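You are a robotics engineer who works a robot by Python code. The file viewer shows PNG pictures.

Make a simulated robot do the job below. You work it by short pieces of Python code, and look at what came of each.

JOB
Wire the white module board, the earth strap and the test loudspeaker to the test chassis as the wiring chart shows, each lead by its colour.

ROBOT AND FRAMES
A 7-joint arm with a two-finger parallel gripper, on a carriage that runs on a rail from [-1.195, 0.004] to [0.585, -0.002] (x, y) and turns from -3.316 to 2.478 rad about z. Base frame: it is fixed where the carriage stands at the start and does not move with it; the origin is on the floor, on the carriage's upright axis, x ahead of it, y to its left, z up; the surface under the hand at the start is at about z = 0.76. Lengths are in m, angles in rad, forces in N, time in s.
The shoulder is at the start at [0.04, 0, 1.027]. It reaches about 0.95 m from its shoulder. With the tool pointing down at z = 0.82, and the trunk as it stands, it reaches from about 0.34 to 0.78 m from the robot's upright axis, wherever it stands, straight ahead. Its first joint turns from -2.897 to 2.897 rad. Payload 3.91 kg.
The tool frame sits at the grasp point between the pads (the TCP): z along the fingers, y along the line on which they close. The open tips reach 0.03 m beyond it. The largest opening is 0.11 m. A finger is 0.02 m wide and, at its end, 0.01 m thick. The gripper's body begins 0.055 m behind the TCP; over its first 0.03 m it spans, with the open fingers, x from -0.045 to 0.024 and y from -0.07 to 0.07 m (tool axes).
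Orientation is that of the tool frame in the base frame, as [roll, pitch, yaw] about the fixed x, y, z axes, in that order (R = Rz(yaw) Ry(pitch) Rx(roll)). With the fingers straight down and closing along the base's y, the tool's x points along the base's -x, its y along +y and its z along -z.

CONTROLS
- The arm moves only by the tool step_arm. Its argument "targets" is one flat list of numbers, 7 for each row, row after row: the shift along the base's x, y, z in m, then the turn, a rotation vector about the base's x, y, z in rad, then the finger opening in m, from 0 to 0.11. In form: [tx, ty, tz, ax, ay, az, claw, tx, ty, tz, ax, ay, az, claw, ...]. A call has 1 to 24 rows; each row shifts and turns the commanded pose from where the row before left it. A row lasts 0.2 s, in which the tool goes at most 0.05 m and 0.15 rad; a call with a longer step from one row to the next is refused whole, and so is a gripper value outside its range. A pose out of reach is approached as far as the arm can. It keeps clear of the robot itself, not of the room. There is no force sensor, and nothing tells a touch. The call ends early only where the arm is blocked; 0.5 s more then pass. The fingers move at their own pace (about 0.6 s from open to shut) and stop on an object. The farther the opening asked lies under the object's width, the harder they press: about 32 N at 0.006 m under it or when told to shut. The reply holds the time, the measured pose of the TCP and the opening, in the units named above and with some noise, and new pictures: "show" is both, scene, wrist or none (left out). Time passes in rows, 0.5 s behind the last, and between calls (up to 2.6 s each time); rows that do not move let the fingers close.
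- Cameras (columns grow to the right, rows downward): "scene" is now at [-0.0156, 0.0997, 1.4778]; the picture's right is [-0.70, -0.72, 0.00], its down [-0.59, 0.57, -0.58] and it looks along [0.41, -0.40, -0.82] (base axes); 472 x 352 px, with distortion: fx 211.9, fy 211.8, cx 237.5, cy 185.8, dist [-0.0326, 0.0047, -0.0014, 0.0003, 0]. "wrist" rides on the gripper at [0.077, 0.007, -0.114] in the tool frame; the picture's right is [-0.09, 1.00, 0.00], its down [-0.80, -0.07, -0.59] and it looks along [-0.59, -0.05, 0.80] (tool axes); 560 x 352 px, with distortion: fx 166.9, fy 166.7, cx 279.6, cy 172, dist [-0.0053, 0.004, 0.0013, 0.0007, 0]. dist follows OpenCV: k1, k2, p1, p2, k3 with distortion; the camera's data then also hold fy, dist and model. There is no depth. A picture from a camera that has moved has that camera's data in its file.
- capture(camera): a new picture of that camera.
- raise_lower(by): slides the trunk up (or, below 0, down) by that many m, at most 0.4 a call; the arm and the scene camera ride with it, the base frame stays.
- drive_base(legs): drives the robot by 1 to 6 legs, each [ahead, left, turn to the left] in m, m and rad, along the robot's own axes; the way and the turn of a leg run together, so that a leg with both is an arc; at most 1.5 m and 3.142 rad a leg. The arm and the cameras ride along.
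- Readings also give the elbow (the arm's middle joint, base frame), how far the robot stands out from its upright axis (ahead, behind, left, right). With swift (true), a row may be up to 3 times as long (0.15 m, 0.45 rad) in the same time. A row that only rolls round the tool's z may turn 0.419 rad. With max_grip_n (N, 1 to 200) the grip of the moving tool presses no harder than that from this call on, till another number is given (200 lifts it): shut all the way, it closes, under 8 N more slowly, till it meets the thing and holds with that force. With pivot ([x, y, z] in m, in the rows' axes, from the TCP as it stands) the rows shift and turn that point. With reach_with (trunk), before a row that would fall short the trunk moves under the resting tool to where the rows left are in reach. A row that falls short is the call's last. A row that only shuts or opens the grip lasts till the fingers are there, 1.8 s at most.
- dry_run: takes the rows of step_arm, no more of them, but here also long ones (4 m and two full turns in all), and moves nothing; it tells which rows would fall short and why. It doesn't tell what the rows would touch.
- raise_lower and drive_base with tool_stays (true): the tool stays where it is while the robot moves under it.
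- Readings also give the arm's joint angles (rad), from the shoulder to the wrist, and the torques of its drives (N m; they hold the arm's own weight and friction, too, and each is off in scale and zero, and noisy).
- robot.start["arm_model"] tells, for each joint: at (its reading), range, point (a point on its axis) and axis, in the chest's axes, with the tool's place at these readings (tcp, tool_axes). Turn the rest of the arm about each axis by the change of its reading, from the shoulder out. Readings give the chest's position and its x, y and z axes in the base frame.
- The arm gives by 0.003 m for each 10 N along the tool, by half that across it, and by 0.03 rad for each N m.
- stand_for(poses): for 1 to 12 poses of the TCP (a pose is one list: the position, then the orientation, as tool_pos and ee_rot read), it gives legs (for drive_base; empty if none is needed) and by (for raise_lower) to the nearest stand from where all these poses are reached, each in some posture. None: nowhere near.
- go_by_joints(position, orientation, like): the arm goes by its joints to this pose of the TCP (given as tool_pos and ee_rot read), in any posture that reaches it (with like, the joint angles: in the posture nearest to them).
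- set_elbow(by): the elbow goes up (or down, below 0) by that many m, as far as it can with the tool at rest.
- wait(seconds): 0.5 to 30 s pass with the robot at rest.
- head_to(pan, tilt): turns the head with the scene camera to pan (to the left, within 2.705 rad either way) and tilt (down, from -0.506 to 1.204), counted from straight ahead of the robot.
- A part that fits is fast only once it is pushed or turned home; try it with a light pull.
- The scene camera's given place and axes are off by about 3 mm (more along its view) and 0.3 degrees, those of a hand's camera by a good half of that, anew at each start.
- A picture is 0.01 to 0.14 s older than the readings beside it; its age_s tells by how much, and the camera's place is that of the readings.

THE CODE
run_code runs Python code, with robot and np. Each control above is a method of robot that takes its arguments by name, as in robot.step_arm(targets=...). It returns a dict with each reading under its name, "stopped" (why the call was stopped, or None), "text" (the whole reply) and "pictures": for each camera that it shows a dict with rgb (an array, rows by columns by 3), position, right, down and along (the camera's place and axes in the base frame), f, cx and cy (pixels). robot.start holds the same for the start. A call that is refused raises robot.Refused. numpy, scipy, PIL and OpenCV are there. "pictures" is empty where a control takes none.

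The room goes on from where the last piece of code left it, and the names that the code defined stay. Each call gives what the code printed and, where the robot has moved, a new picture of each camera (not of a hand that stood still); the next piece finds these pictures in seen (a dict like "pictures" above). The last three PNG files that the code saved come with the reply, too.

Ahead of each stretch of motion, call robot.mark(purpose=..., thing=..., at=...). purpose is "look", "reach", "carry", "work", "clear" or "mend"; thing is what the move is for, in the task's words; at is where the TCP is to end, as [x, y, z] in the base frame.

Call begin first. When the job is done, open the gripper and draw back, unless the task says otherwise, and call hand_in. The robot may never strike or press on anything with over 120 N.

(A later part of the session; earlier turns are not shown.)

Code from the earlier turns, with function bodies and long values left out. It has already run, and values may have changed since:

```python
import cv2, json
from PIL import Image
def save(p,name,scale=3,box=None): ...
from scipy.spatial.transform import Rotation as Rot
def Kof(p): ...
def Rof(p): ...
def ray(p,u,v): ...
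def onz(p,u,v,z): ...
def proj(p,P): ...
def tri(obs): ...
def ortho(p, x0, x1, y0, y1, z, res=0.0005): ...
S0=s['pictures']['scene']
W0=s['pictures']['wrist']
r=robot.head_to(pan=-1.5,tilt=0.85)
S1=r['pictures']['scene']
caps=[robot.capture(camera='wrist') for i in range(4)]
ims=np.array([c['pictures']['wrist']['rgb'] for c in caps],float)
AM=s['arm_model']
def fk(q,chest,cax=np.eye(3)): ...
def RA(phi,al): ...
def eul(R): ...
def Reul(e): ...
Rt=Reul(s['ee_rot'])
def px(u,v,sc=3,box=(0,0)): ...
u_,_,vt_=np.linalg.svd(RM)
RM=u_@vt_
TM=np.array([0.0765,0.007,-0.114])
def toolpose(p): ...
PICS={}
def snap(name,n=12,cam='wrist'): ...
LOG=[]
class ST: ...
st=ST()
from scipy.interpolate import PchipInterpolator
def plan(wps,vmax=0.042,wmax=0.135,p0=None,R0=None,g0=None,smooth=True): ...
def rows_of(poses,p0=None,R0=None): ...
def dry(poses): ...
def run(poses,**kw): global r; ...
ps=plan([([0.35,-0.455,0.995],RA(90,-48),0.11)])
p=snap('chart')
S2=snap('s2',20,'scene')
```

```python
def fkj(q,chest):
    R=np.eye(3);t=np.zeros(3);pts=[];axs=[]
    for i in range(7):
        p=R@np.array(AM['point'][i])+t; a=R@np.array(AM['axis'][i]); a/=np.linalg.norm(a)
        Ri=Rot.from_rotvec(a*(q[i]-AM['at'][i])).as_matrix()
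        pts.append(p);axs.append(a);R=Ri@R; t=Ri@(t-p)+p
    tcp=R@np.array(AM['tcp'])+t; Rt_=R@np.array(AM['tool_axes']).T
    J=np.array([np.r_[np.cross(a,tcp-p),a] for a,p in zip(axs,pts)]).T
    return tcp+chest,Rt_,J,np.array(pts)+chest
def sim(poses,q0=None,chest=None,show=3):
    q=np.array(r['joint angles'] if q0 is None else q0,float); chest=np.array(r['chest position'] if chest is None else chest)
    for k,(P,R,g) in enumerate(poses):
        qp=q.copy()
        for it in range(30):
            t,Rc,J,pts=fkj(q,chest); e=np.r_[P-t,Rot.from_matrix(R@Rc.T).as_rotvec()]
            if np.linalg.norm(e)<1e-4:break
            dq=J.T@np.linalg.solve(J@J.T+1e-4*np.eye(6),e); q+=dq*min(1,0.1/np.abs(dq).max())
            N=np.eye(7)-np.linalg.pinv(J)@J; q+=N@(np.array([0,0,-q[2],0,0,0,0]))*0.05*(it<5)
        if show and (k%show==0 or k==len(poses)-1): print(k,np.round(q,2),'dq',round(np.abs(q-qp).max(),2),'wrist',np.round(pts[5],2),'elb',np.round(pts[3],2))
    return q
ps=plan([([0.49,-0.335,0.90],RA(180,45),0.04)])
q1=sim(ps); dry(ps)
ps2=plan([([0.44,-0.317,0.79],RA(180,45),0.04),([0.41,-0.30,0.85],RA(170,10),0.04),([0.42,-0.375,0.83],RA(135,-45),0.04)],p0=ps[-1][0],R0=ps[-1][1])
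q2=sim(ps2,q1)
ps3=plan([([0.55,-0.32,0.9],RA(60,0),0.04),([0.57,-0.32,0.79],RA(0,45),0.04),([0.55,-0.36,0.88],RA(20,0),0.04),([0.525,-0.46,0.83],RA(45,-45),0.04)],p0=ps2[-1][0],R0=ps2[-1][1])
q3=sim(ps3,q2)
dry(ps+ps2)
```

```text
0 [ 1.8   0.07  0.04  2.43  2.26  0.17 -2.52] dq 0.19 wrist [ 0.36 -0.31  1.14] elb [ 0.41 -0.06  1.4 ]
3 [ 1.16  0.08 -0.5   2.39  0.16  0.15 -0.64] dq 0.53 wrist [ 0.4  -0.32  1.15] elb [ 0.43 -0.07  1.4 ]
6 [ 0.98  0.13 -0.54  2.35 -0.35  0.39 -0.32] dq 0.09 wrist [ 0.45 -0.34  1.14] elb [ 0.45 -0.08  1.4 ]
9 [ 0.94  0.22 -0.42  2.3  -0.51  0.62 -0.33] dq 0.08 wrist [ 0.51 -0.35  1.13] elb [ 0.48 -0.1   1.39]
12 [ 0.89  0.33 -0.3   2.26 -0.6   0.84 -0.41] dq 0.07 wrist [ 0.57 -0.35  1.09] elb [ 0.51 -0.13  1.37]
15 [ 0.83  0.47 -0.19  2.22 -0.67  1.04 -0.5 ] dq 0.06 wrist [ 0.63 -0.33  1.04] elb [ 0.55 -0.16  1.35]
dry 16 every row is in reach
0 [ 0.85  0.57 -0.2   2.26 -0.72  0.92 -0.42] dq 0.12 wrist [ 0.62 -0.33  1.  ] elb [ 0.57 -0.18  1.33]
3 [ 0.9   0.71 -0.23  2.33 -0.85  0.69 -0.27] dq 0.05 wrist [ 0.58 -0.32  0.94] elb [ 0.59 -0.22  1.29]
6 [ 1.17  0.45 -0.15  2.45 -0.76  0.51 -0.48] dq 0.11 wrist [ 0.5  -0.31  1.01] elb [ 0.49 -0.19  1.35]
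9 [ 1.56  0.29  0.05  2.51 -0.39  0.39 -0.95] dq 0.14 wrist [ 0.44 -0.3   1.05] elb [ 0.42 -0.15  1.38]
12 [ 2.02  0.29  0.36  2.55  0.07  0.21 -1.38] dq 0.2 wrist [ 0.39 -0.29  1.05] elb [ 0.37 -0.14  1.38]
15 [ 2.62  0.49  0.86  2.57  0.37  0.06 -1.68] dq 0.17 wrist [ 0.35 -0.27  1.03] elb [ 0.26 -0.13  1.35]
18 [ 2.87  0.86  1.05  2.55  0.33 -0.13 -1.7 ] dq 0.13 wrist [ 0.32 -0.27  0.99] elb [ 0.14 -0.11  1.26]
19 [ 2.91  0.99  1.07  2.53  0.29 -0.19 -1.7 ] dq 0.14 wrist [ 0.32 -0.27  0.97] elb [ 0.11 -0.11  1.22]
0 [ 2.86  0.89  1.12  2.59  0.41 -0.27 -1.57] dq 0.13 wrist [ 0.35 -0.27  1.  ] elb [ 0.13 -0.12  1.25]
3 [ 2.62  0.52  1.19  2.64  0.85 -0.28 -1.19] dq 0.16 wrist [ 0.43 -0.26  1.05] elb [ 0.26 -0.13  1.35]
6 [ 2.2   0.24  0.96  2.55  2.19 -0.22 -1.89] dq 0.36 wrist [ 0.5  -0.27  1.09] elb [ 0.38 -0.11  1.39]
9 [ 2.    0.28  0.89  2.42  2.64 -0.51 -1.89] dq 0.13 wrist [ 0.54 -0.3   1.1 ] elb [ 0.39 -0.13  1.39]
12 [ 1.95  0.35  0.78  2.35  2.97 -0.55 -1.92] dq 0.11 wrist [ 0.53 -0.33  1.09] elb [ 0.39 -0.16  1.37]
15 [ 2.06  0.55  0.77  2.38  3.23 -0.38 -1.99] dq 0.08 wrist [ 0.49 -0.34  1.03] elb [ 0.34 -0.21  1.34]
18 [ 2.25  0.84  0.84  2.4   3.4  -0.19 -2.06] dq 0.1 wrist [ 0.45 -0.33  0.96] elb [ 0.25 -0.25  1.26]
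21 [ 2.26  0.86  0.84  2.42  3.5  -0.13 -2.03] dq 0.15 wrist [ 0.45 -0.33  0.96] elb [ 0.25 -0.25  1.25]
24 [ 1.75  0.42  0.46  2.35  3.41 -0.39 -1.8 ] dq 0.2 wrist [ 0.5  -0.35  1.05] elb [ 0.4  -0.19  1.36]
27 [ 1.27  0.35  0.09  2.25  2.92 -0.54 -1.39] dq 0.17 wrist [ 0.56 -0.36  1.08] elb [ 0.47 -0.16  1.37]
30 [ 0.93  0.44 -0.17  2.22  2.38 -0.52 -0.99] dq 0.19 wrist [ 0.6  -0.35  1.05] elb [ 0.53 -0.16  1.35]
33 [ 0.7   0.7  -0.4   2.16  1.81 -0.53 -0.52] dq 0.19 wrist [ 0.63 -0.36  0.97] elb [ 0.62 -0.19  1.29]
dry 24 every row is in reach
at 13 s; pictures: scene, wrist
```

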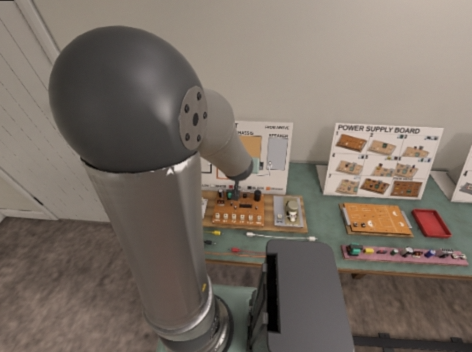

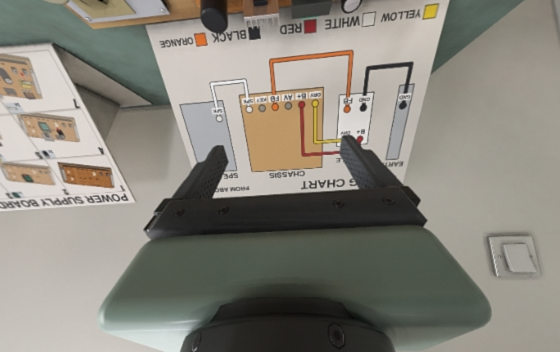

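```python
def keyp(kind,x,y,phi):
    R=RA(phi,45 if kind=='p' else -45); P=np.array([x,y,0.768 if kind=='p' else 0.805])-0.02*R[:,2]; return P,R
keys=[('Y1','p',.424,-.317,180),('Y1','i',.432,-.387,135),('Y2','p',.58,-.32,0),('Y2','i',.515,-.47,45),('R1','p',.35,-.253,0),('R1','i',.398,-.387,90),('R2','p',.2,-.28,180),('R2','i',.553,-.47,75),
('K1','p',.449,-.275,180),('K1','i',.553,-.40,110),('K2','p',.675,-.296,0),('K2','i',.645,-.40,60),('O1','p',.54,-.243,0),('O1','i',.515,-.40,90),('O2','p',.29,-.27,180),('O2','i',.331,-.387,130),('W1','p',.299,-.318,0),('W1','i',.265,-.387,90),('W2','p',.12,-.33,180),('W2','i',.183,-.40,110)]
def post(P,R,xs,dz):
    sh=np.array([xs+0.04,0,1.027+dz]);w=P-0.205*R[:,2];d=w-sh;D=np.linalg.norm(d);a,b=0.382,0.362
    if D>a+b: return (0,0,D)
    u=d/D;n=np.array([0,0,1.])-u*u[2];n/=np.linalg.norm(n);l=(a*a-b*b+D*D)/(2*D);e=sh+u*l+n*np.sqrt(a*a-l*l)
    f=(w-e)/b; return np.arccos((e-sh)@f/a),np.arccos(f@R[:,2]),D
for xs,dz in [(0.38,0),(0.38,-0.2),(0.1,0),(0.1,-0.15),(0.0,0),(0,-0.15),(-0.1,0)]:
    print(xs,dz,' '.join('%s%s %.1f/%.1f'%(k[0],k[1],*post(*keyp(*k[1:]),xs,dz)[:2]) for k in keys))
```

```text
0.38 0 Y1p 2.1/0.9 Y1i 2.3/0.7 Y2p 2.2/0.8 Y2i 1.9/0.8 R1p 2.1/0.9 R1i 2.5/0.8 R2p 2.3/0.8 R2i 2.1/0.6 K1p 2.2/0.9 K1i 2.4/0.7 K2p 2.2/0.8 K2i 2.0/0.8 O1p 2.4/0.8 O1i 2.4/0.7 O2p 2.3/0.8 O2i 2.2/0.8 W1p 1.9/1.0 W1i 2.4/0.7 W2p 2.1/0.7 W2i 2.0/0.7
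0.38 -0.2 Y1p 2.1/1.3 Y1i 2.2/0.8 Y2p 2.2/1.0 Y2i 1.9/1.0 R1p 2.1/1.4 R1i 2.4/0.1 R2p 2.3/0.9 R2i 2.1/0.6 K1p 2.2/1.3 K1i 2.3/0.1 K2p 2.2/0.8 K2i 1.9/1.0 O1p 2.4/1.1 O1i 2.3/0.3 O2p 2.3/1.0 O2i 2.1/0.9 W1p 1.9/1.4 W1i 2.3/0.4 W2p 2.1/0.8 W2i 2.0/0.9
0.1 0 Y1p 1.5/1.3 Y1i 2.2/0.6 Y2p 1.9/0.6 Y2i 1.2/1.2 R1p 2.4/0.8 R1i 2.2/0.6 R2p 2.1/0.9 R2i 1.5/0.8 K1p 1.5/1.4 K1i 1.9/0.5 K2p 1.7/0.5 K2i 1.1/1.2 O1p 2.1/0.7 O1i 1.8/0.6 O2p 1.9/1.0 O2i 2.4/0.7 W1p 2.2/0.8 W1i 2.4/0.7 W2p 2.1/0.9 W2i 2.4/0.8
0.1 -0.15 Y1p 1.5/1.6 Y1i 2.2/0.2 Y2p 1.9/0.6 Y2i 1.2/1.3 R1p 2.4/0.8 R1i 2.1/0.6 R2p 2.1/1.2 R2i 1.4/0.9 K1p 1.5/1.6 K1i 1.9/0.4 K2p 1.7/0.5 K2i 1.0/1.4 O1p 2.2/0.5 O1i 1.8/0.7 O2p 2.0/1.3 O2i 2.3/0.3 W1p 2.2/0.9 W1i 2.4/0.4 W2p 2.1/1.1 W2i 2.4/0.3
0.0 0 Y1p 1.1/1.6 Y1i 2.0/0.4 Y2p 1.6/0.5 Y2i 0.8/1.4 R1p 2.3/0.8 R1i 1.9/0.6 R2p 1.9/1.1 R2i 1.1/1.0 K1p 1.1/1.6 K1i 1.6/0.5 K2p 1.4/0.4 K2i 0.3/1.5 O1p 1.9/0.5 O1i 1.5/0.7 O2p 1.7/1.2 O2i 2.2/0.6 W1p 2.2/0.8 W1i 2.2/0.7 W2p 1.9/1.0 W2i 2.4/0.7
0 -0.15 Y1p 1.1/1.8 Y1i 2.0/0.0 Y2p 1.7/0.5 Y2i 0.7/1.6 R1p 2.3/0.7 R1i 1.9/0.7 R2p 1.9/1.4 R2i 1.0/1.1 K1p 1.1/1.8 K1i 1.6/0.6 K2p 1.4/0.4 K2i 0.2/1.7 O1p 1.9/0.4 O1i 1.5/0.8 O2p 1.7/1.5 O2i 2.2/0.1 W1p 2.2/0.8 W1i 2.2/0.5 W2p 2.0/1.3 W2i 2.4/0.2
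-0.1 0 Y1p 0.5/1.9 Y1i 1.8/0.3 Y2p 1.3/0.4 Y2i 0.0/0.0 R1p 2.1/0.7 R1i 1.6/0.7 R2p 1.6/1.3 R2i 0.4/1.2 K1p 0.4/2.0 K1i 1.2/0.6 K2p 1.0/0.4 K2i 0.0/0.0 O1p 1.6/0.4 O1i 1.1/0.9 O2p 1.3/1.4 O2i 2.0/0.4 W1p 2.0/0.7 W1i 2.0/0.6 W2p 1.7/1.2 W2i 2.3/0.6
at 13 s; pictures: none, as the robot has not moved
```

```python
def solve(P,R,q,chest,k3=0.3,its=40):
    q=q.copy()
    for it in range(its):
        t,Rc,J,pts=fkj(q,chest); e=np.r_[P-t,Rot.from_matrix(R@Rc.T).as_rotvec()]
        if np.linalg.norm(e)<2e-4 and it>1:break
        Jp=J.T@np.linalg.inv(J@J.T+1e-4*np.eye(6)); dq=Jp@e
        if it<2: dq+=(np.eye(7)-np.linalg.pinv(J)@J)@np.array([0,0,-q[2],0,0,0,0])*k3
        q+=dq*min(1,0.15/np.abs(dq).max())
    return q,np.linalg.norm(e)
def job(xs,dz,keys):
    chest=np.array([xs,0,1.027+dz]); q=np.array(AM['at']); P,R,_,_=fkj(q,chest); out=[]
    for k in keys:
        P1,R1=keyp(*k[1:]); mid=(P+P1)/2; mid[2]=0.88
        from scipy.spatial.transform import Slerp
        Rm=Slerp([0,1],Rot.from_matrix([R,R1]))(0.5).as_matrix()
        ps_=plan([(mid,Rm,0),(P1,R1,0)],p0=P,R0=R,g0=0); Q=[];E=0
        for a,b,_ in ps_:
            q,e=solve(a,b,q,chest);Q.append(q);E=max(E,e)
        Q=np.array(Q); out.append('%s%s[q4 %.2f q5 %.1f..%.1f q6 %.2f q7 %.1f%s]'%(k[0],k[1],Q[:,3].max(),Q[:,4].min(),Q[:,4].max(),Q[:,5].min(),Q[-1,6],' ERR' if E>0.003 else ''));P,R=P1,R1
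    print(xs,dz,' '.join(out))
for xs,dz in [(0.38,-0.2),(0.05,0),(0.05,-0.1)]: job(xs,dz,keys)
```

```text
0.38 -0.2 Y1p[q4 2.30 q5 -0.8..-0.1 q6 1.14 q7 -0.6] Y1i[q4 2.45 q5 -0.7..1.2 q6 0.72 q7 -2.1] Y2p[q4 2.43 q5 0.7..1.1 q6 0.73 q7 0.8] Y2i[q4 2.34 q5 -1.1..0.9 q6 0.90 q7 2.0] R1p[q4 2.35 q5 -0.9..0.6 q6 0.85 q7 0.4] R1i[q4 2.61 q5 0.3..0.6 q6 -0.06 q7 -0.5] R2p[q4 2.55 q5 -1.2..0.4 q6 0.14 q7 -0.8] R2i[q4 2.45 q5 -1.3..-0.4 q6 0.51 q7 1.9] K1p[q4 2.37 q5 -1.1..-0.5 q6 0.54 q7 -0.5] K1i[q4 2.53 q5 -0.6..0.2 q6 -0.06 q7 -0.2] K2p[q4 2.48 q5 0.2..1.3 q6 0.08 q7 0.9] K2i[q4 2.37 q5 -1.0..1.0 q6 0.76 q7 2.1] O1p[q4 2.62 q5 -0.9..1.0 q6 0.88 q7 0.7] O1i[q4 2.56 q5 -1.7..0.9 q6 0.13 q7 2.0] O2p[q4 2.55 q5 -1.0..-0.3 q6 0.20 q7 -0.7] O2i[q4 2.48 q5 -0.9..1.1 q6 0.86 q7 -2.1] W1p[q4 2.33 q5 0.5..1.0 q6 0.89 q7 0.5] W1i[q4 2.49 q5 0.4..1.5 q6 0.39 q7 -1.9] W2p[q4 2.43 q5 -1.3..1.1 q6 0.41 q7 -0.9] W2i[q4 2.24 q5 -1.1..1.1 q6 0.73 q7 -2.0]
0.05 0 Y1p[q4 2.05 q5 -0.4..-0.1 q6 0.89 q7 -0.3] Y1i[q4 2.33 q5 -0.4..-0.1 q6 -0.60 q7 0.0] Y2p[q4 2.31 q5 -0.1..0.8 q6 -0.50 q7 1.3] Y2i[q4 1.94 q5 -0.7..0.8 q6 -0.01 q7 2.2] R1p[q4 2.55 q5 -0.7..0.3 q6 -0.28 q7 1.5] R1i[q4 2.54 q5 -0.7..0.1 q6 -0.22 q7 1.8] R2p[q4 2.29 q5 -0.9..-0.6 q6 -0.13 q7 -0.1] R2i[q4 2.18 q5 -0.9..-0.5 q6 0.65 q7 2.0] K1p[q4 1.57 q5 -0.9..-0.4 q6 0.75 q7 -0.2] K1i[q4 1.93 q5 -0.6..-0.3 q6 -0.14 q7 1.4] K2p[q4 1.91 q5 -0.4..0.5 q6 -0.14 q7 1.7] K2i[q4 1.73 q5 -0.7..0.6 q6 0.02 q7 2.0] O1p[q4 2.24 q5 -0.7..0.2 q6 -0.38 q7 2.1] O1i[q4 2.22 q5 -1.4..-0.1 q6 -0.26 q7 2.4] O2p[q4 2.01 q5 -1.4..-0.5 q6 0.50 q7 -0.2] O2i[q4 2.50 q5 -0.5..-0.2 q6 -0.73 q7 0.0] W1p[q4 2.50 q5 -0.8..-0.1 q6 -0.63 q7 1.6] W1i[q4 2.53 q5 -0.4..0.1 q6 -0.54 q7 0.8] W2p[q4 2.54 q5 -0.9..0.1 q6 -0.43 q7 -0.2] W2i[q4 2.63 q5 -0.9..-0.2 q6 -0.86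 q7 0.1]
0.05 -0.1 Y1p[q4 1.97 q5 -0.4..-0.1 q6 1.06 q7 -0.4] Y1i[q4 2.34 q5 -0.4..0.0 q6 -0.33 q7 -0.1] Y2p[q4 2.31 q5 0.0..1.7 q6 -0.23 q7 0.8] Y2i[q4 1.95 q5 -0.7..1.3 q6 0.45 q7 2.1] R1p[q4 2.60 q5 -0.7..1.7 q6 0.47 q7 0.3] R1i[q4 2.56 q5 -1.6..1.6 q6 0.44 q7 2.4] R2p[q4 2.26 q5 -1.4..-0.4 q6 0.51 q7 -0.3] R2i[q4 2.20 q5 -0.9..-0.4 q6 0.82 q7 1.9] K1p[q4 1.53 q5 -0.9..-0.4 q6 0.88 q7 -0.3] K1i[q4 1.94 q5 -1.0..-0.3 q6 0.08 q7 1.8] K2p[q4 1.90 q5 -1.0..1.0 q6 0.04 q7 1.4] K2i[q4 1.74 q5 -0.7..1.0 q6 0.29 q7 2.0] O1p[q4 2.28 q5 -0.7..0.9 q6 -0.27 q7 1.4] O1i[q4 2.23 q5 -1.2..0.8 q6 -0.07 q7 2.1] O2p[q4 2.05 q5 -1.1..-0.4 q6 0.63 q7 -0.3] O2i[q4 2.51 q5 -0.4..0.6 q6 -0.42 q7 -0.7] W1p[q4 2.50 q5 0.2..1.4 q6 -0.30 q7 0.4] W1i[q4 2.55 q5 -2.1..1.3 q6 0.29 q7 2.7] W2p[q4 2.53 q5 -1.9..-0.5 q6 0.34 q7 -0.4] W2i[q4 2.64 q5 -0.7..2.8 q6 0.10 q7 -3.0]
at 13 s; pictures: none, as the robot has not moved
```

```python
for xs,dz in [(0.38,-0.28),(0.38,-0.35),(0.38,-0.42)]: job(xs,dz,keys)
```

```text
0.38 -0.28 Y1p[q4 2.21 q5 -0.7..-0.1 q6 1.22 q7 -0.8] Y1i[q4 2.32 q5 -0.6..0.9 q6 0.84 q7 -1.7] Y2p[q4 2.31 q5 0.6..0.9 q6 0.86 q7 1.0] Y2i[q4 2.22 q5 -0.9..0.8 q6 1.02 q7 1.8] R1p[q4 2.26 q5 -0.8..0.6 q6 1.02 q7 0.6] R1i[q4 2.47 q5 0.2..0.5 q6 0.26 q7 -0.3] R2p[q4 2.40 q5 -1.0..0.2 q6 0.42 q7 -1.2] R2i[q4 2.33 q5 -1.0..-0.3 q6 0.62 q7 1.5] K1p[q4 2.28 q5 -0.8..-0.4 q6 0.67 q7 -0.7] K1i[q4 2.40 q5 -0.6..0.1 q6 0.23 q7 -0.1] K2p[q4 2.34 q5 0.1..1.0 q6 0.35 q7 1.2] K2i[q4 2.25 q5 -0.9..0.8 q6 0.92 q7 1.9] O1p[q4 2.50 q5 -0.8..0.8 q6 1.07 q7 1.0] O1i[q4 2.43 q5 -0.6..0.7 q6 0.32 q7 0.9] O2p[q4 2.44 q5 -0.9..-0.3 q6 0.46 q7 -1.0] O2i[q4 2.35 q5 -0.8..0.9 q6 1.00 q7 -1.8] W1p[q4 2.20 q5 0.5..0.9 q6 1.02 q7 0.6] W1i[q4 2.36 q5 0.3..0.9 q6 0.47 q7 -1.3] W2p[q4 2.29 q5 -1.1..0.7 q6 0.57 q7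 -1.3] W2i[q4 2.13 q5 -0.9..1.0 q6 0.87 q7 -1.8]
0.38 -0.35 Y1p[q4 2.10 q5 -0.7..-0.1 q6 1.22 q7 -0.9] Y1i[q4 2.18 q5 -0.6..0.8 q6 0.96 q7 -1.5] Y2p[q4 2.19 q5 0.6..0.8 q6 1.00 q7 1.2] Y2i[q4 2.08 q5 -0.9..0.7 q6 1.14 q7 1.7] R1p[q4 2.14 q5 -0.7..0.5 q6 1.17 q7 0.7] R1i[q4 2.31 q5 0.2..0.5 q6 0.48 q7 -0.2] R2p[q4 2.27 q5 -0.9..0.1 q6 0.63 q7 -1.4] R2i[q4 2.19 q5 -0.8..-0.3 q6 0.74 q7 1.2] K1p[q4 2.16 q5 -0.6..-0.4 q6 0.81 q7 -0.8] K1i[q4 2.25 q5 -0.6..0.1 q6 0.45 q7 -0.1] K2p[q4 2.21 q5 0.1..0.9 q6 0.57 q7 1.4] K2i[q4 2.11 q5 -0.8..0.7 q6 1.07 q7 1.7] O1p[q4 2.36 q5 -0.7..0.7 q6 1.22 q7 1.2] O1i[q4 2.28 q5 -0.4..0.7 q6 0.53 q7 0.6] O2p[q4 2.31 q5 -0.8..-0.3 q6 0.66 q7 -1.2] O2i[q4 2.20 q5 -0.7..0.8 q6 1.12 q7 -1.6] W1p[q4 2.05 q5 0.5..0.8 q6 1.16 q7 0.7] W1i[q4 2.22 q5 0.3..0.6 q6 0.63 q7 -1.0] W2p[q4 2.13 q5 -0.9..0.5 q6 0.74 q7 -1.5] W2i[q4 2.00 q5 -0.8..0.9 q6 1.01 q7 -1.6]
0.38 -0.42 Y1p[q4 1.95 q5 -0.7..-0.0 q6 1.22 q7 -1.0] Y1i[q4 2.01 q5 -0.6..0.7 q6 1.10 q7 -1.3] Y2p[q4 2.04 q5 0.5..0.8 q6 1.15 q7 1.4] Y2i[q4 1.91 q5 -0.8..0.7 q6 1.27 q7 1.5] R1p[q4 1.99 q5 -0.7..0.6 q6 1.32 q7 0.9] R1i[q4 2.13 q5 0.1..0.5 q6 0.69 q7 -0.2] R2p[q4 2.11 q5 -0.8..0.1 q6 0.83 q7 -1.5] R2i[q4 2.03 q5 -0.7..-0.3 q6 0.88 q7 1.0] K1p[q4 2.01 q5 -0.6..-0.4 q6 0.97 q7 -0.9] K1i[q4 2.07 q5 -0.6..0.1 q6 0.65 q7 -0.1] K2p[q4 2.06 q5 0.1..0.8 q6 0.76 q7 1.6] K2i[q4 1.94 q5 -0.8..0.7 q6 1.22 q7 1.6] O1p[q4 2.20 q5 -0.7..0.7 q6 1.36 q7 1.4] O1i[q4 2.10 q5 -0.4..0.6 q6 0.72 q7 0.5] O2p[q4 2.15 q5 -0.8..-0.2 q6 0.85 q7 -1.3] O2i[q4 2.03 q5 -0.7..0.8 q6 1.25 q7 -1.5] W1p[q4 1.87 q5 0.5..0.7 q6 1.30 q7 0.9] W1i[q4 2.04 q5 0.3..0.5 q6 0.80 q7 -0.8] W2p[q4 1.95 q5 -0.8..0.4 q6 0.92 q7 -1.7] W2i[q4 1.84 q5 -0.7..0.8 q6 1.16 q7 -1.4]
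at 13 s; pictures: none, as the robot has not moved
```

```python
robot.mark(purpose="reach",thing="yellow lead",at=[0.424,-0.317,0.79])
r=robot.raise_lower(by=-0.33,tool_stays=True)
print(r['text'])
p=snap('chart2',6); st.p,st.R=toolpose(p); print(st.p)
ps=plan([([0.50,-0.335,0.885],RA(180,38),0.045)])
sim(ps,show=5); d=dry(ps)
```

```text
time: 14.1
tool_pos: [0.3479, -0.4562, 0.996]
ee_rot: [-3.135, 0.838, 1.569]
gripper_width: 0.1101
joint angles: [1.817, -0.002, 0.023, 2.393, 1.997, 0.18, -2.155]
joint torques: [-0.68, -8.7, -0.22, -9.82, 0.23, 0.64, 0.01]
elbow: [0.4107, -0.0369, 1.3729]
out of reach, approached as far as the arm can: row 1
trunk travel left (down, up): [-0.434, 0.156]
robot x, y, heading: [0.3767, -0.0046, -0.002]
stands out: [0.416, 1.784, 0.22, 0.484]
chest position: [0.3796, -0.0008, 0.9901]
chest axes: [[1.0, -0.0047, 0.0], [0.0047, 1.0, 0.0], [0.0, 0.0, 1.0]]
head pan, tilt: [-1.497, 0.85]
[ 0.3483 -0.4563  0.9947]
0 [ 1.8  -0.    0.03  2.38  1.53  0.14 -1.78] dq 0.46 wrist [ 0.36 -0.31  1.14] elb [ 0.41 -0.04  1.37]
5 [ 1.68  0.02  0.12  2.34 -0.25  0.38 -0.38] dq 0.13 wrist [ 0.42 -0.33  1.14] elb [ 0.42 -0.05  1.37]
10 [ 1.47  0.15  0.19  2.28 -0.58  0.75 -0.36] dq 0.07 wrist [ 0.52 -0.34  1.11] elb [ 0.44 -0.09  1.36]
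15 [ 1.22  0.37  0.23  2.22 -0.71  1.1  -0.48] dq 0.06 wrist [ 0.63 -0.33  1.05] elb [ 0.49 -0.16  1.33]
dry 16 every row is in reach
at 14 s; pictures: scene, wrist
```

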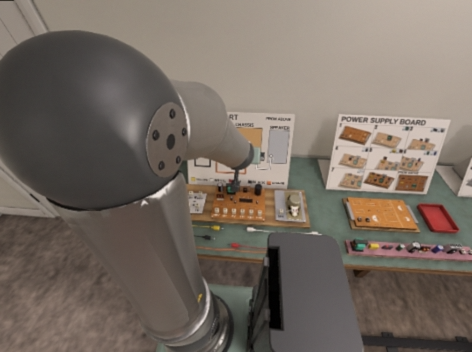

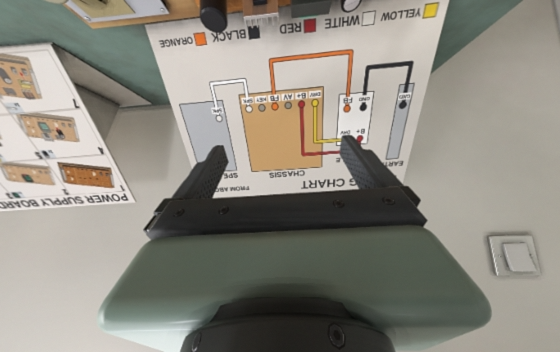

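```python
run(ps)
p=snap('v1')
save(p,'a.png',4,(100,0,460,230))
```

```text
t 17.9 cmd [ 0.5   -0.335  0.885] cam-tool [ 0.5002 -0.3347  0.887 ] read [0.5011, -0.3345, 0.8852] roterr [ 0.0062 -0.0008  0.0011] w 0.0452
 q [1.344, 0.384, 0.379, 2.218, -0.749, 1.14, -0.445] tau [-1.02, -12.33, 1.2, -6.74, -0.08, 0.72, 0.05] elbow [0.4733, -0.1682, 1.3268] chest [0.3784, -0.0016, 0.9894]
at 18 s; pictures: scene, wrist, a.png
```

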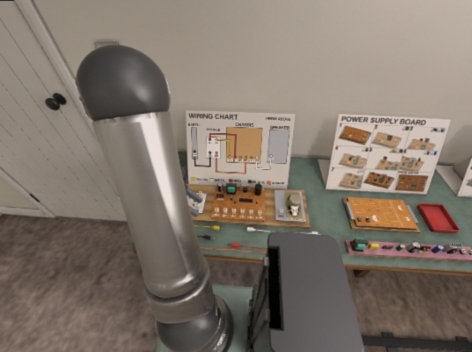

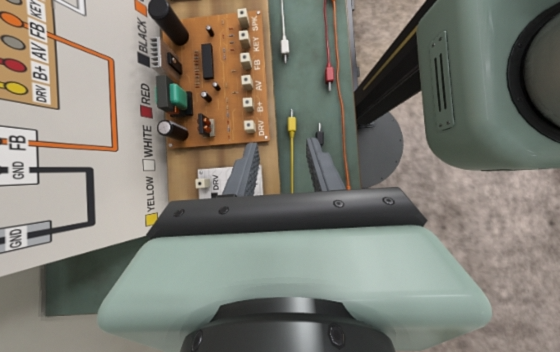

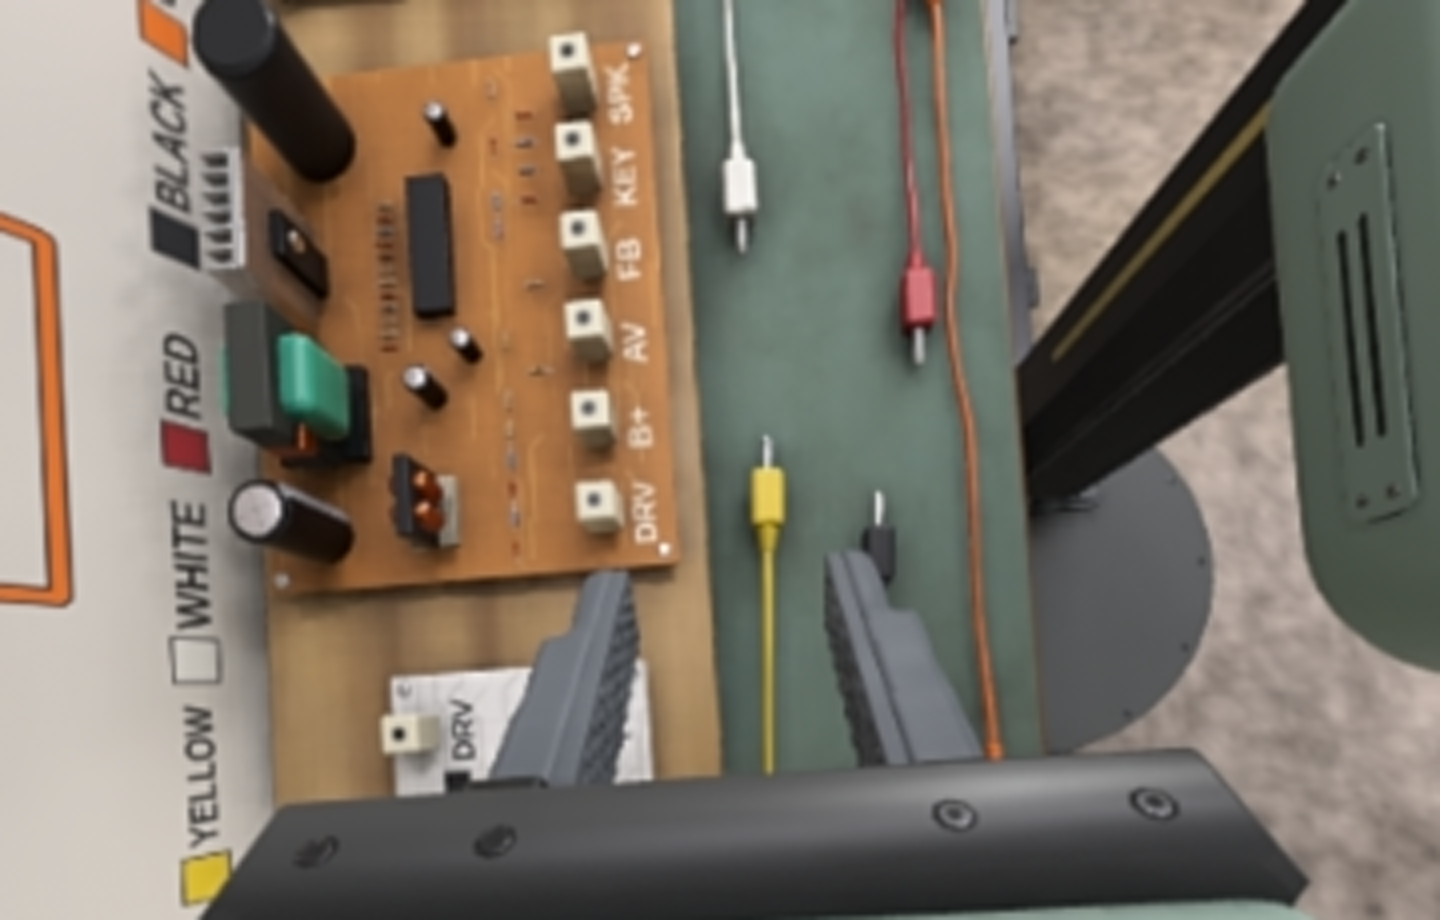

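```python
S3=snap('s3',20,'scene'); save(S3,'a.png',8,(170,100,320,260))
r=robot.raise_lower(by=-0.28,tool_stays=True)
print(r['text'])
p=snap('v1b'); print(toolpose(p)[0],toolpose(PICS['v1'])[0])
save(p,'b.png',4,(100,0,460,230))
```

```text
time: 22.6
tool_pos: [0.5004, -0.3338, 0.8866]
ee_rot: [3.132, -0.664, -3.137]
gripper_width: 0.0452
joint angles: [1.506, -0.01, 0.49, 1.808, -0.55, 1.712, -0.998]
joint torques: [-1.02, -8.33, -0.11, -9.89, -0.31, 0.39, 0.08]
elbow: [0.4432, -0.0294, 1.0891]
trunk travel left (down, up): [-0.154, 0.436]
robot x, y, heading: [0.3767, -0.0046, -0.002]
stands out: [0.416, 1.784, 0.22, 0.389]
chest position: [0.3786, -0.001, 0.7101]
chest axes: [[1.0, -0.0047, 0.0], [0.0047, 1.0, 0.0], [0.0, 0.0, 1.0]]
head pan, tilt: [-1.497, 0.85]
[ 0.5008 -0.3343  0.8869] [ 0.5002 -0.3347  0.887 ]
at 23 s; pictures: scene, wrist, a.png, b.png
```

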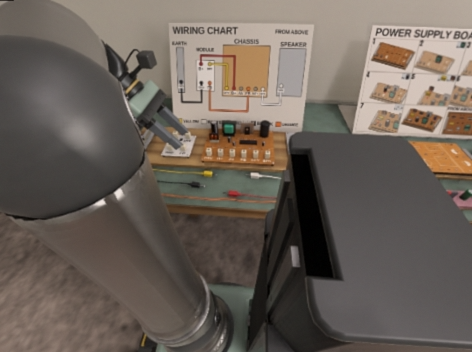

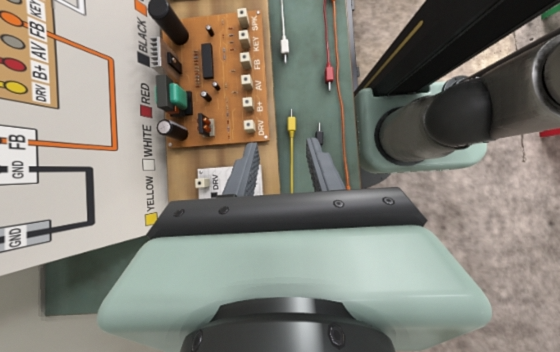

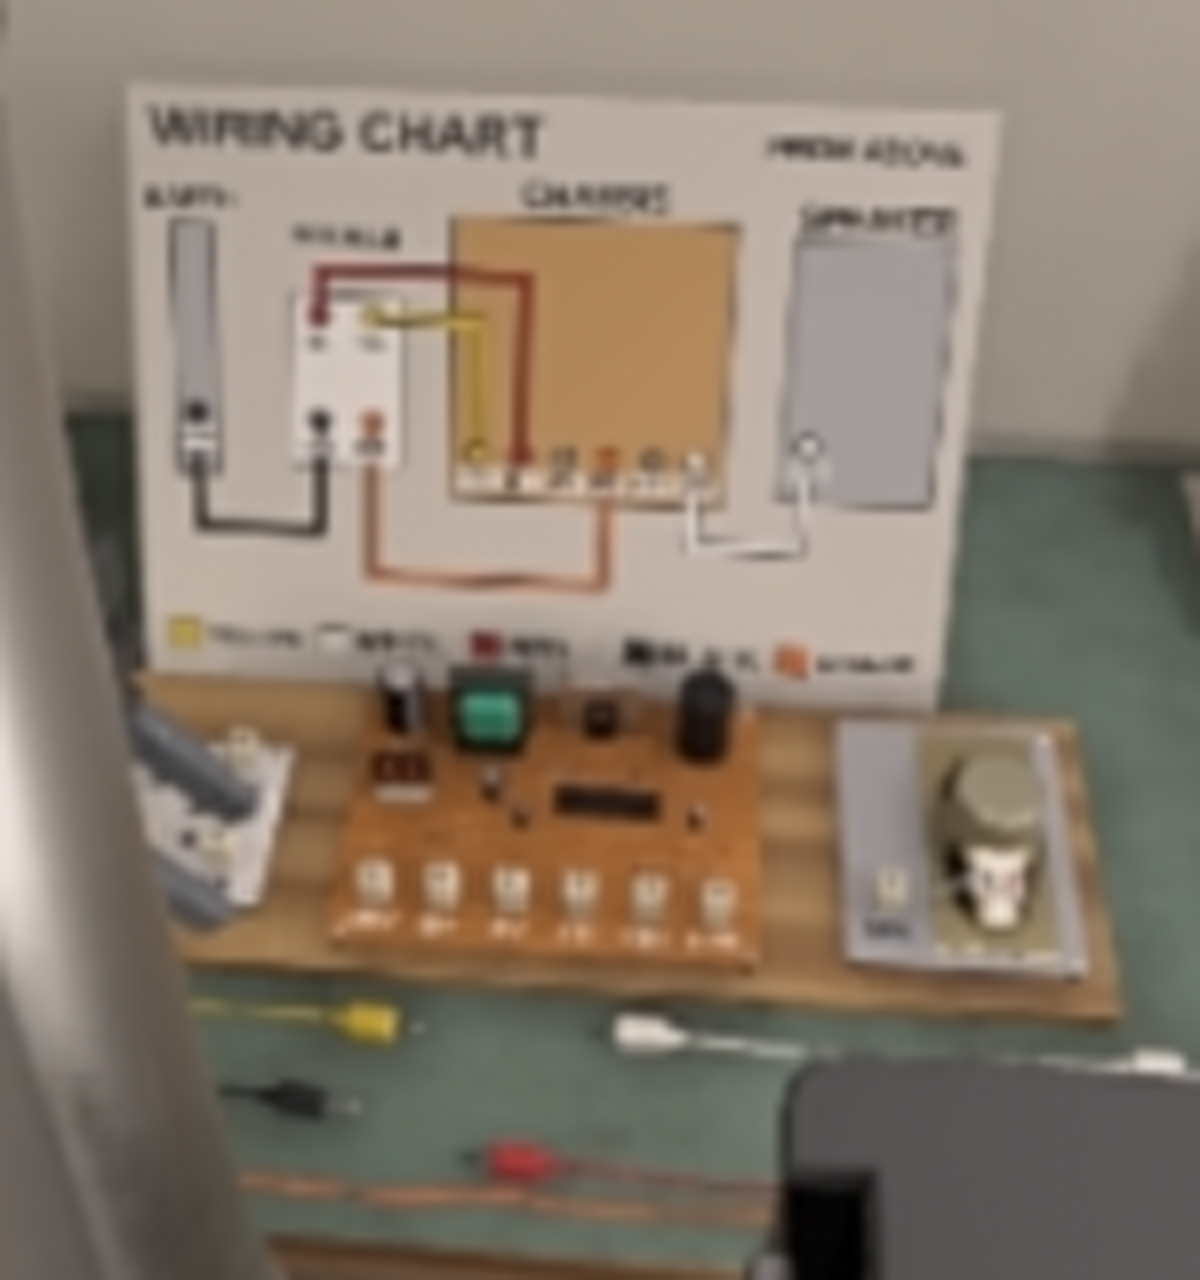

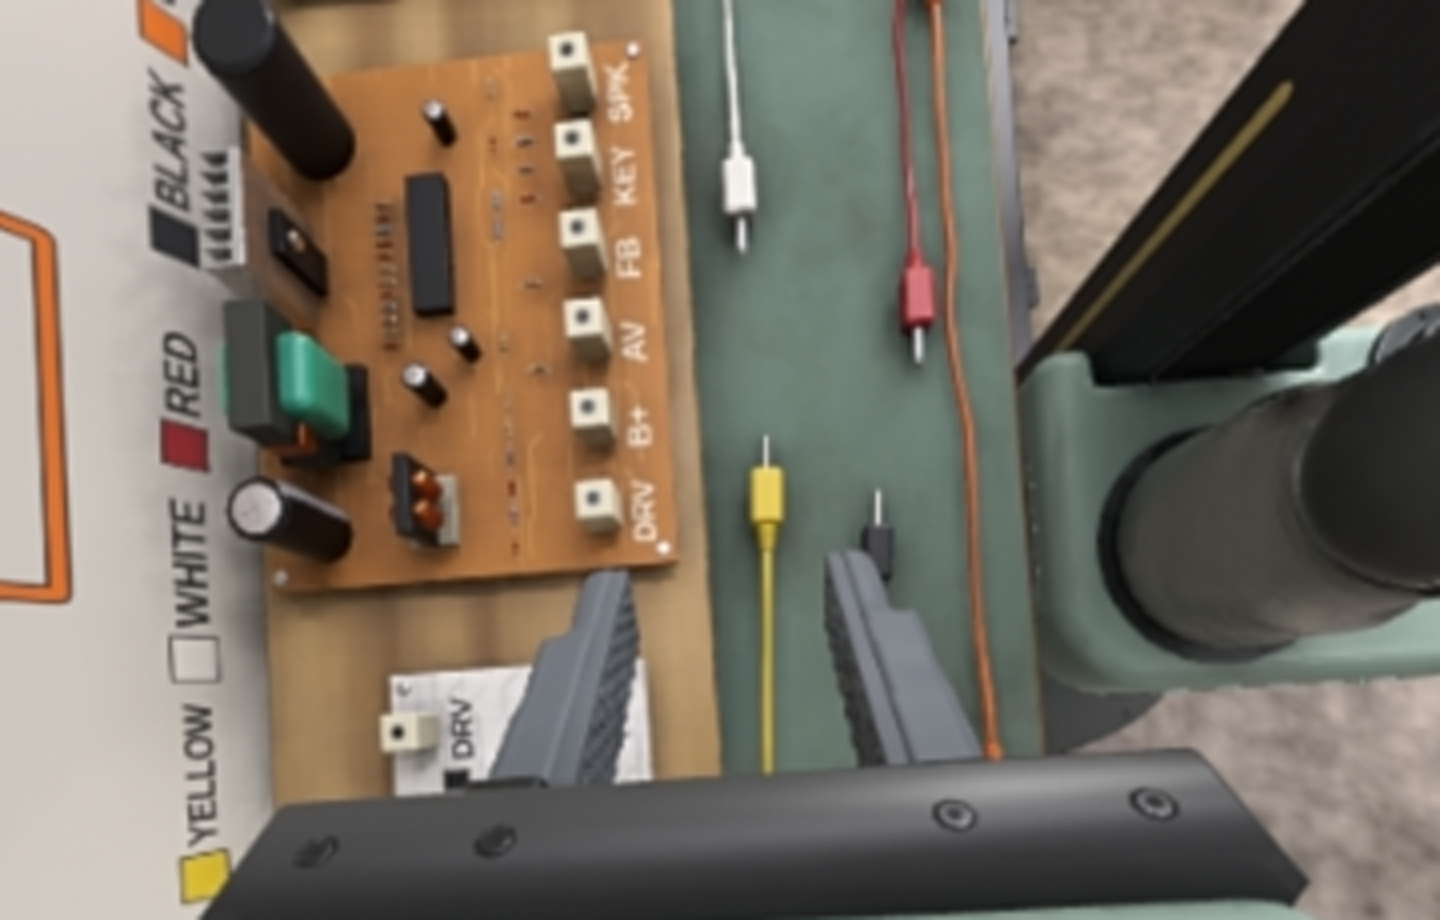

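```python
S4=snap('s4',20,'scene')
W0=dict(W0); PICS['w0']=W0
W1=dict(caps[-1]['pictures']['wrist']); W1['rgb']=ims.mean(0); PICS['w1']=W1
def blob(p,u,v,rad=2.2,sign=-1,its=4):
    g=np.asarray(p['rgb'],float).mean(2); sc=8; h=int(rad+4)
    x0,y0=int(round(u))-h,int(round(v))-h
    sub=cv2.resize(cv2.copyMakeBorder(g,20,20,20,20,cv2.BORDER_REPLICATE)[y0+20:y0+2*h+21,x0+20:x0+2*h+21],None,fx=sc,fy=sc,interpolation=cv2.INTER_CUBIC)*sign
    Y,X=np.mgrid[:sub.shape[0],:sub.shape[1]]; X=(X+.5)/sc-.5+x0; Y=(Y+.5)/sc-.5+y0
    for i in range(its):
        m=(X-u)**2+(Y-v)**2<rad**2; lo,hi=np.percentile(sub[m],10),sub[m].max()
        w=np.clip(sub-(lo+0.4*(hi-lo)),0,None)*m; u,v=(w*X).sum()/w.sum(),(w*Y).sum()/w.sum()
    return u,v
def zoom(p,c,half=(30,22),sc=12,name='a.png',marks=(),gamma=1.0,ret=False):
    H,W=p['rgb'].shape[:2]
    x0=int(np.clip(round(c[0])-half[0],0,W-2*half[0]));y0=int(np.clip(round(c[1])-half[1],0,H-2*half[1]))
    im=np.asarray(p['rgb'],np.float32)[y0:y0+2*half[1],x0:x0+2*half[0]]
    im=255*(np.clip(im,0,255)/255)**gamma
    im=np.clip(cv2.resize(im,None,fx=sc,fy=sc,interpolation=cv2.INTER_CUBIC),0,255).astype(np.uint8).copy()
    f=lambda u,v:(int(round((u-x0+.5)*sc-.5)),int(round((v-y0+.5)*sc-.5)))
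    stp=10 if sc>=6 else 20
    for u in range((x0//stp+1)*stp,x0+2*half[0],stp):
        a=f(u,0)[0]; cv2.line(im,(a,0),(a,8),(0,255,255),1); cv2.putText(im,str(u),(a-13,21),0,0.42,(0,255,255),1)
    for v in range((y0//stp+1)*stp,y0+2*half[1],stp):
        a=f(0,v)[1]; cv2.line(im,(0,a),(8,a),(0,255,255),1); cv2.putText(im,str(v),(10,a+4),0,0.42,(0,255,255),1)
    for m in marks:
        m=np.array(m)
        if m.ndim==1: cv2.drawMarker(im,f(*m),(255,0,255),cv2.MARKER_CROSS,9,1)
        else:
            for a,b in zip(m[:-1],m[1:]): cv2.line(im,f(*a),f(*b),(0,255,255),1,cv2.LINE_AA)
    if ret: return im
    Image.fromarray(im).save(name); print(name,'box',(x0,y0),'sc',sc)
V1=PICS['v1b']
H1={n:blob(V1,*px(u,v,4,(100,0))) for n,(u,v) in dict(cSPK=(567,49),cKEY=(571,138),cFB=(577,227),cAV=(582,317),cB=(588,408),cDRV=(593,499),mDRV=(397,732)).items()}
print(H1)
zoom(W1,(315,140),(60,62),8,'a.png'); zoom(V1,(285,80),(60,62),8,'b.png',marks=list(H1.values())); zoom(S4,(215,160),(75,50),8,'c.png')
```

```text
{'cSPK': (np.float64(241.20694305410228), np.float64(11.90753718839532)), 'cKEY': (np.float64(242.47412499767069), np.float64(34.032075459254955)), 'cFB': (np.float64(243.7516507235452), np.float64(56.23856945340446)), 'cAV': (np.float64(245.13739445174855), np.float64(78.6296409113013)), 'cB': (np.float64(246.38441562057545), np.float64(101.12697022607641)), 'cDRV': (np.float64(247.73279678546675), np.float64(124.02342658357016)), 'mDRV': (np.float64(198.96320389558605), np.float64(182.64629159257416))}
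a.png box (255, 78) sc 8
b.png box (225, 18) sc 8
c.png box (140, 110) sc 8
at 23 s; pictures: a.png, b.png, c.png
```

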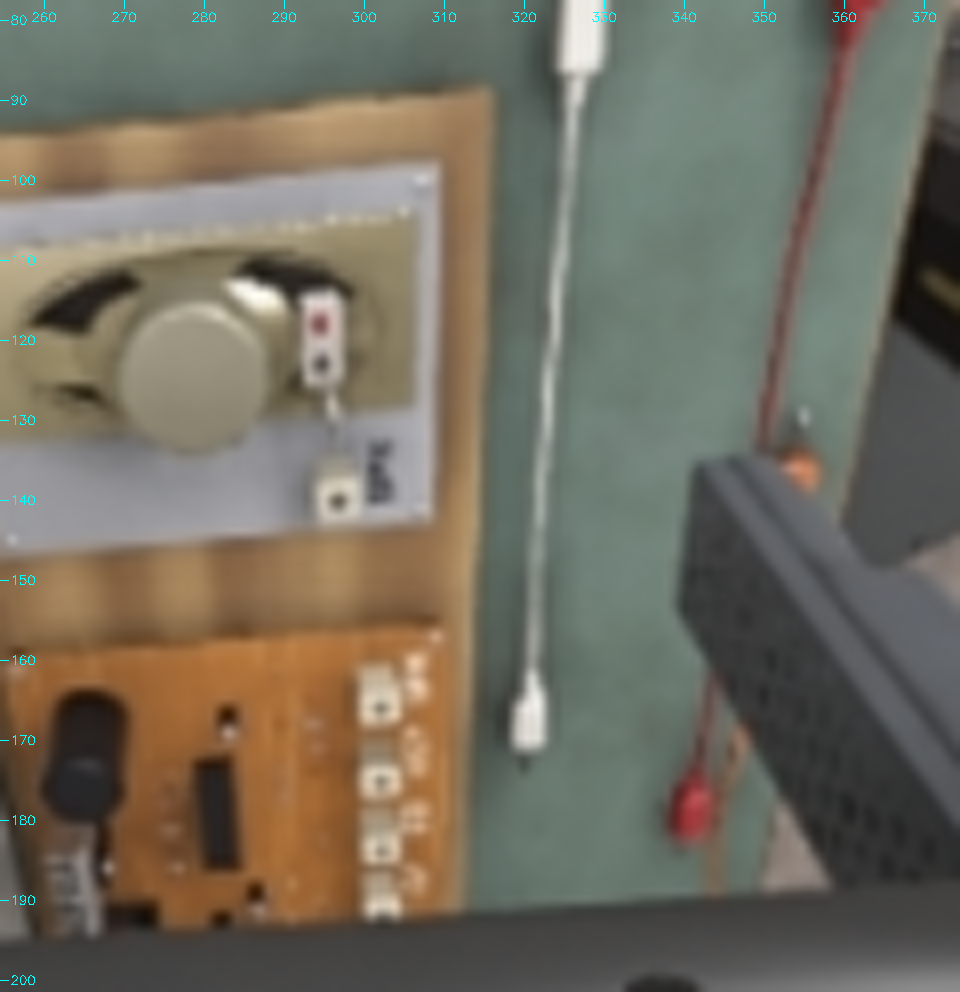

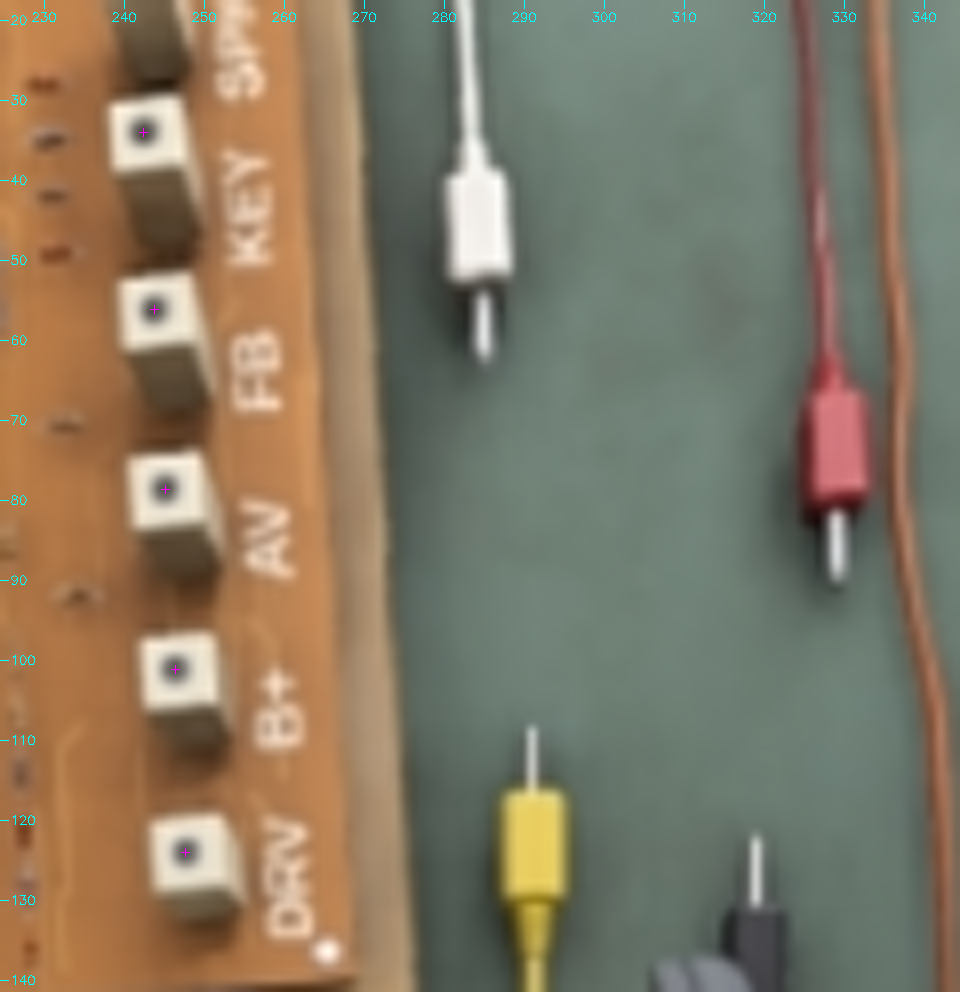

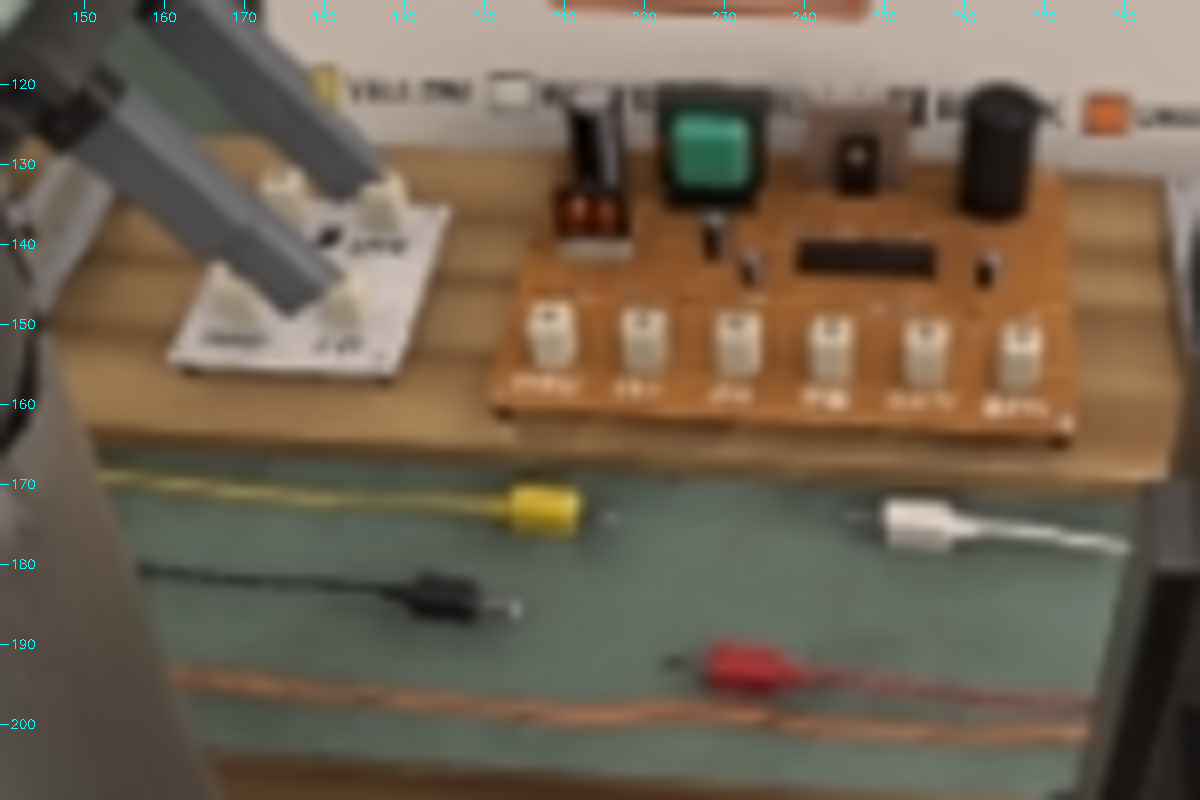

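```python
OBS={}  # (pic,point)->uv
for n,uv in H1.items():
    OBS['v1b',n]=uv; OBS['v1',n]=blob(PICS['v1'],*uv)
for n,uv in dict(sSPK=(296.7,140),cSPK=(302,165.7),cKEY=(302,175),cFB=(302,183.6)).items():
    OBS['w1',n]=blob(W1,*uv,rad=1.7); print(n,OBS['w1',n])
for n in ['cSPK','cKEY','cFB']:
    print(n,tri([(W1,*OBS['w1',n]),(V1,*OBS['v1b',n])]))
print('white',tri([(W1,320.5,167.2),(V1,284.3,45.6)]),tri([(S4,254.3,175.3),(V1,284.3,45.6)]))
print('red',tri([(W1,340.8,178.6),(V1,328.9,73.8)]),tri([(S4,232.5,192.9),(V1,328.9,73.8)]))
print('yellow',tri([(S4,207.7,173.2),(V1,291.2,123.2)]))
print('screw',tri([(W1,309,157),(V1,*px(633,49,4,(100,0)))]),tri([(S4,272.8,162.4),(V1,*px(633,49,4,(100,0)))]))
print('cDRV',tri([(S4,208.2,149),(V1,*H1['cDRV'])]))
print(V1['position'],V1['along'])
```

```text
sSPK (np.float64(296.786431506017), np.float64(140.2271042640173))
cSPK (np.float64(302.1468598448539), np.float64(166.37609232220146))
cKEY (np.float64(302.34713537274564), np.float64(176.55711394349495))
cFB (np.float64(302.3831032073987), np.float64(186.2092819623931))
cSPK (array([ 0.2758, -0.3762,  0.7992]), [array([-0.2,  0. ]), array([ 0.4, -0.1])])
cKEY (array([ 0.3096, -0.3761,  0.8012]), [array([-0.2,  0. ]), array([ 0.3, -0.1])])
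cFB (array([ 0.3434, -0.3762,  0.804 ]), [array([ 0., -0.]), array([-0.1,  0. ])])
white (array([ 0.3056, -0.3186,  0.7679]), [array([-0.1, -0. ]), array([ 0.1, -0. ])]) (array([ 0.3016, -0.3199,  0.766 ]), [array([-0.6,  0.6]), array([-0.8, -1.5])])
red (array([ 0.3564, -0.2529,  0.7663]), [array([-0.1, -0. ]), array([ 0.1, -0.1])]) (array([ 0.3545, -0.2546,  0.7677]), [array([-0.9,  0.6]), array([-0.8, -1.7])])
yellow (array([ 0.4265, -0.318 ,  0.7674]), [array([-1. ,  0.5]), array([-1. , -1.6])])
screw (array([ 0.2592, -0.355 ,  0.7805]), [array([-0.2,  0. ]), array([ 0.3, -0.1])]) (array([ 0.2535, -0.3576,  0.779 ]), [array([-0.8,  1. ]), array([-1.5, -2.6])])
cDRV (array([ 0.4321, -0.3796,  0.7984]), [array([-1. ,  0.7]), array([-1.5, -2.1])])
[ 0.5105 -0.3281  1.0239] [-0.0276 -0.0454 -0.9986]
at 23 s; pictures: none, as the robot has not moved
```

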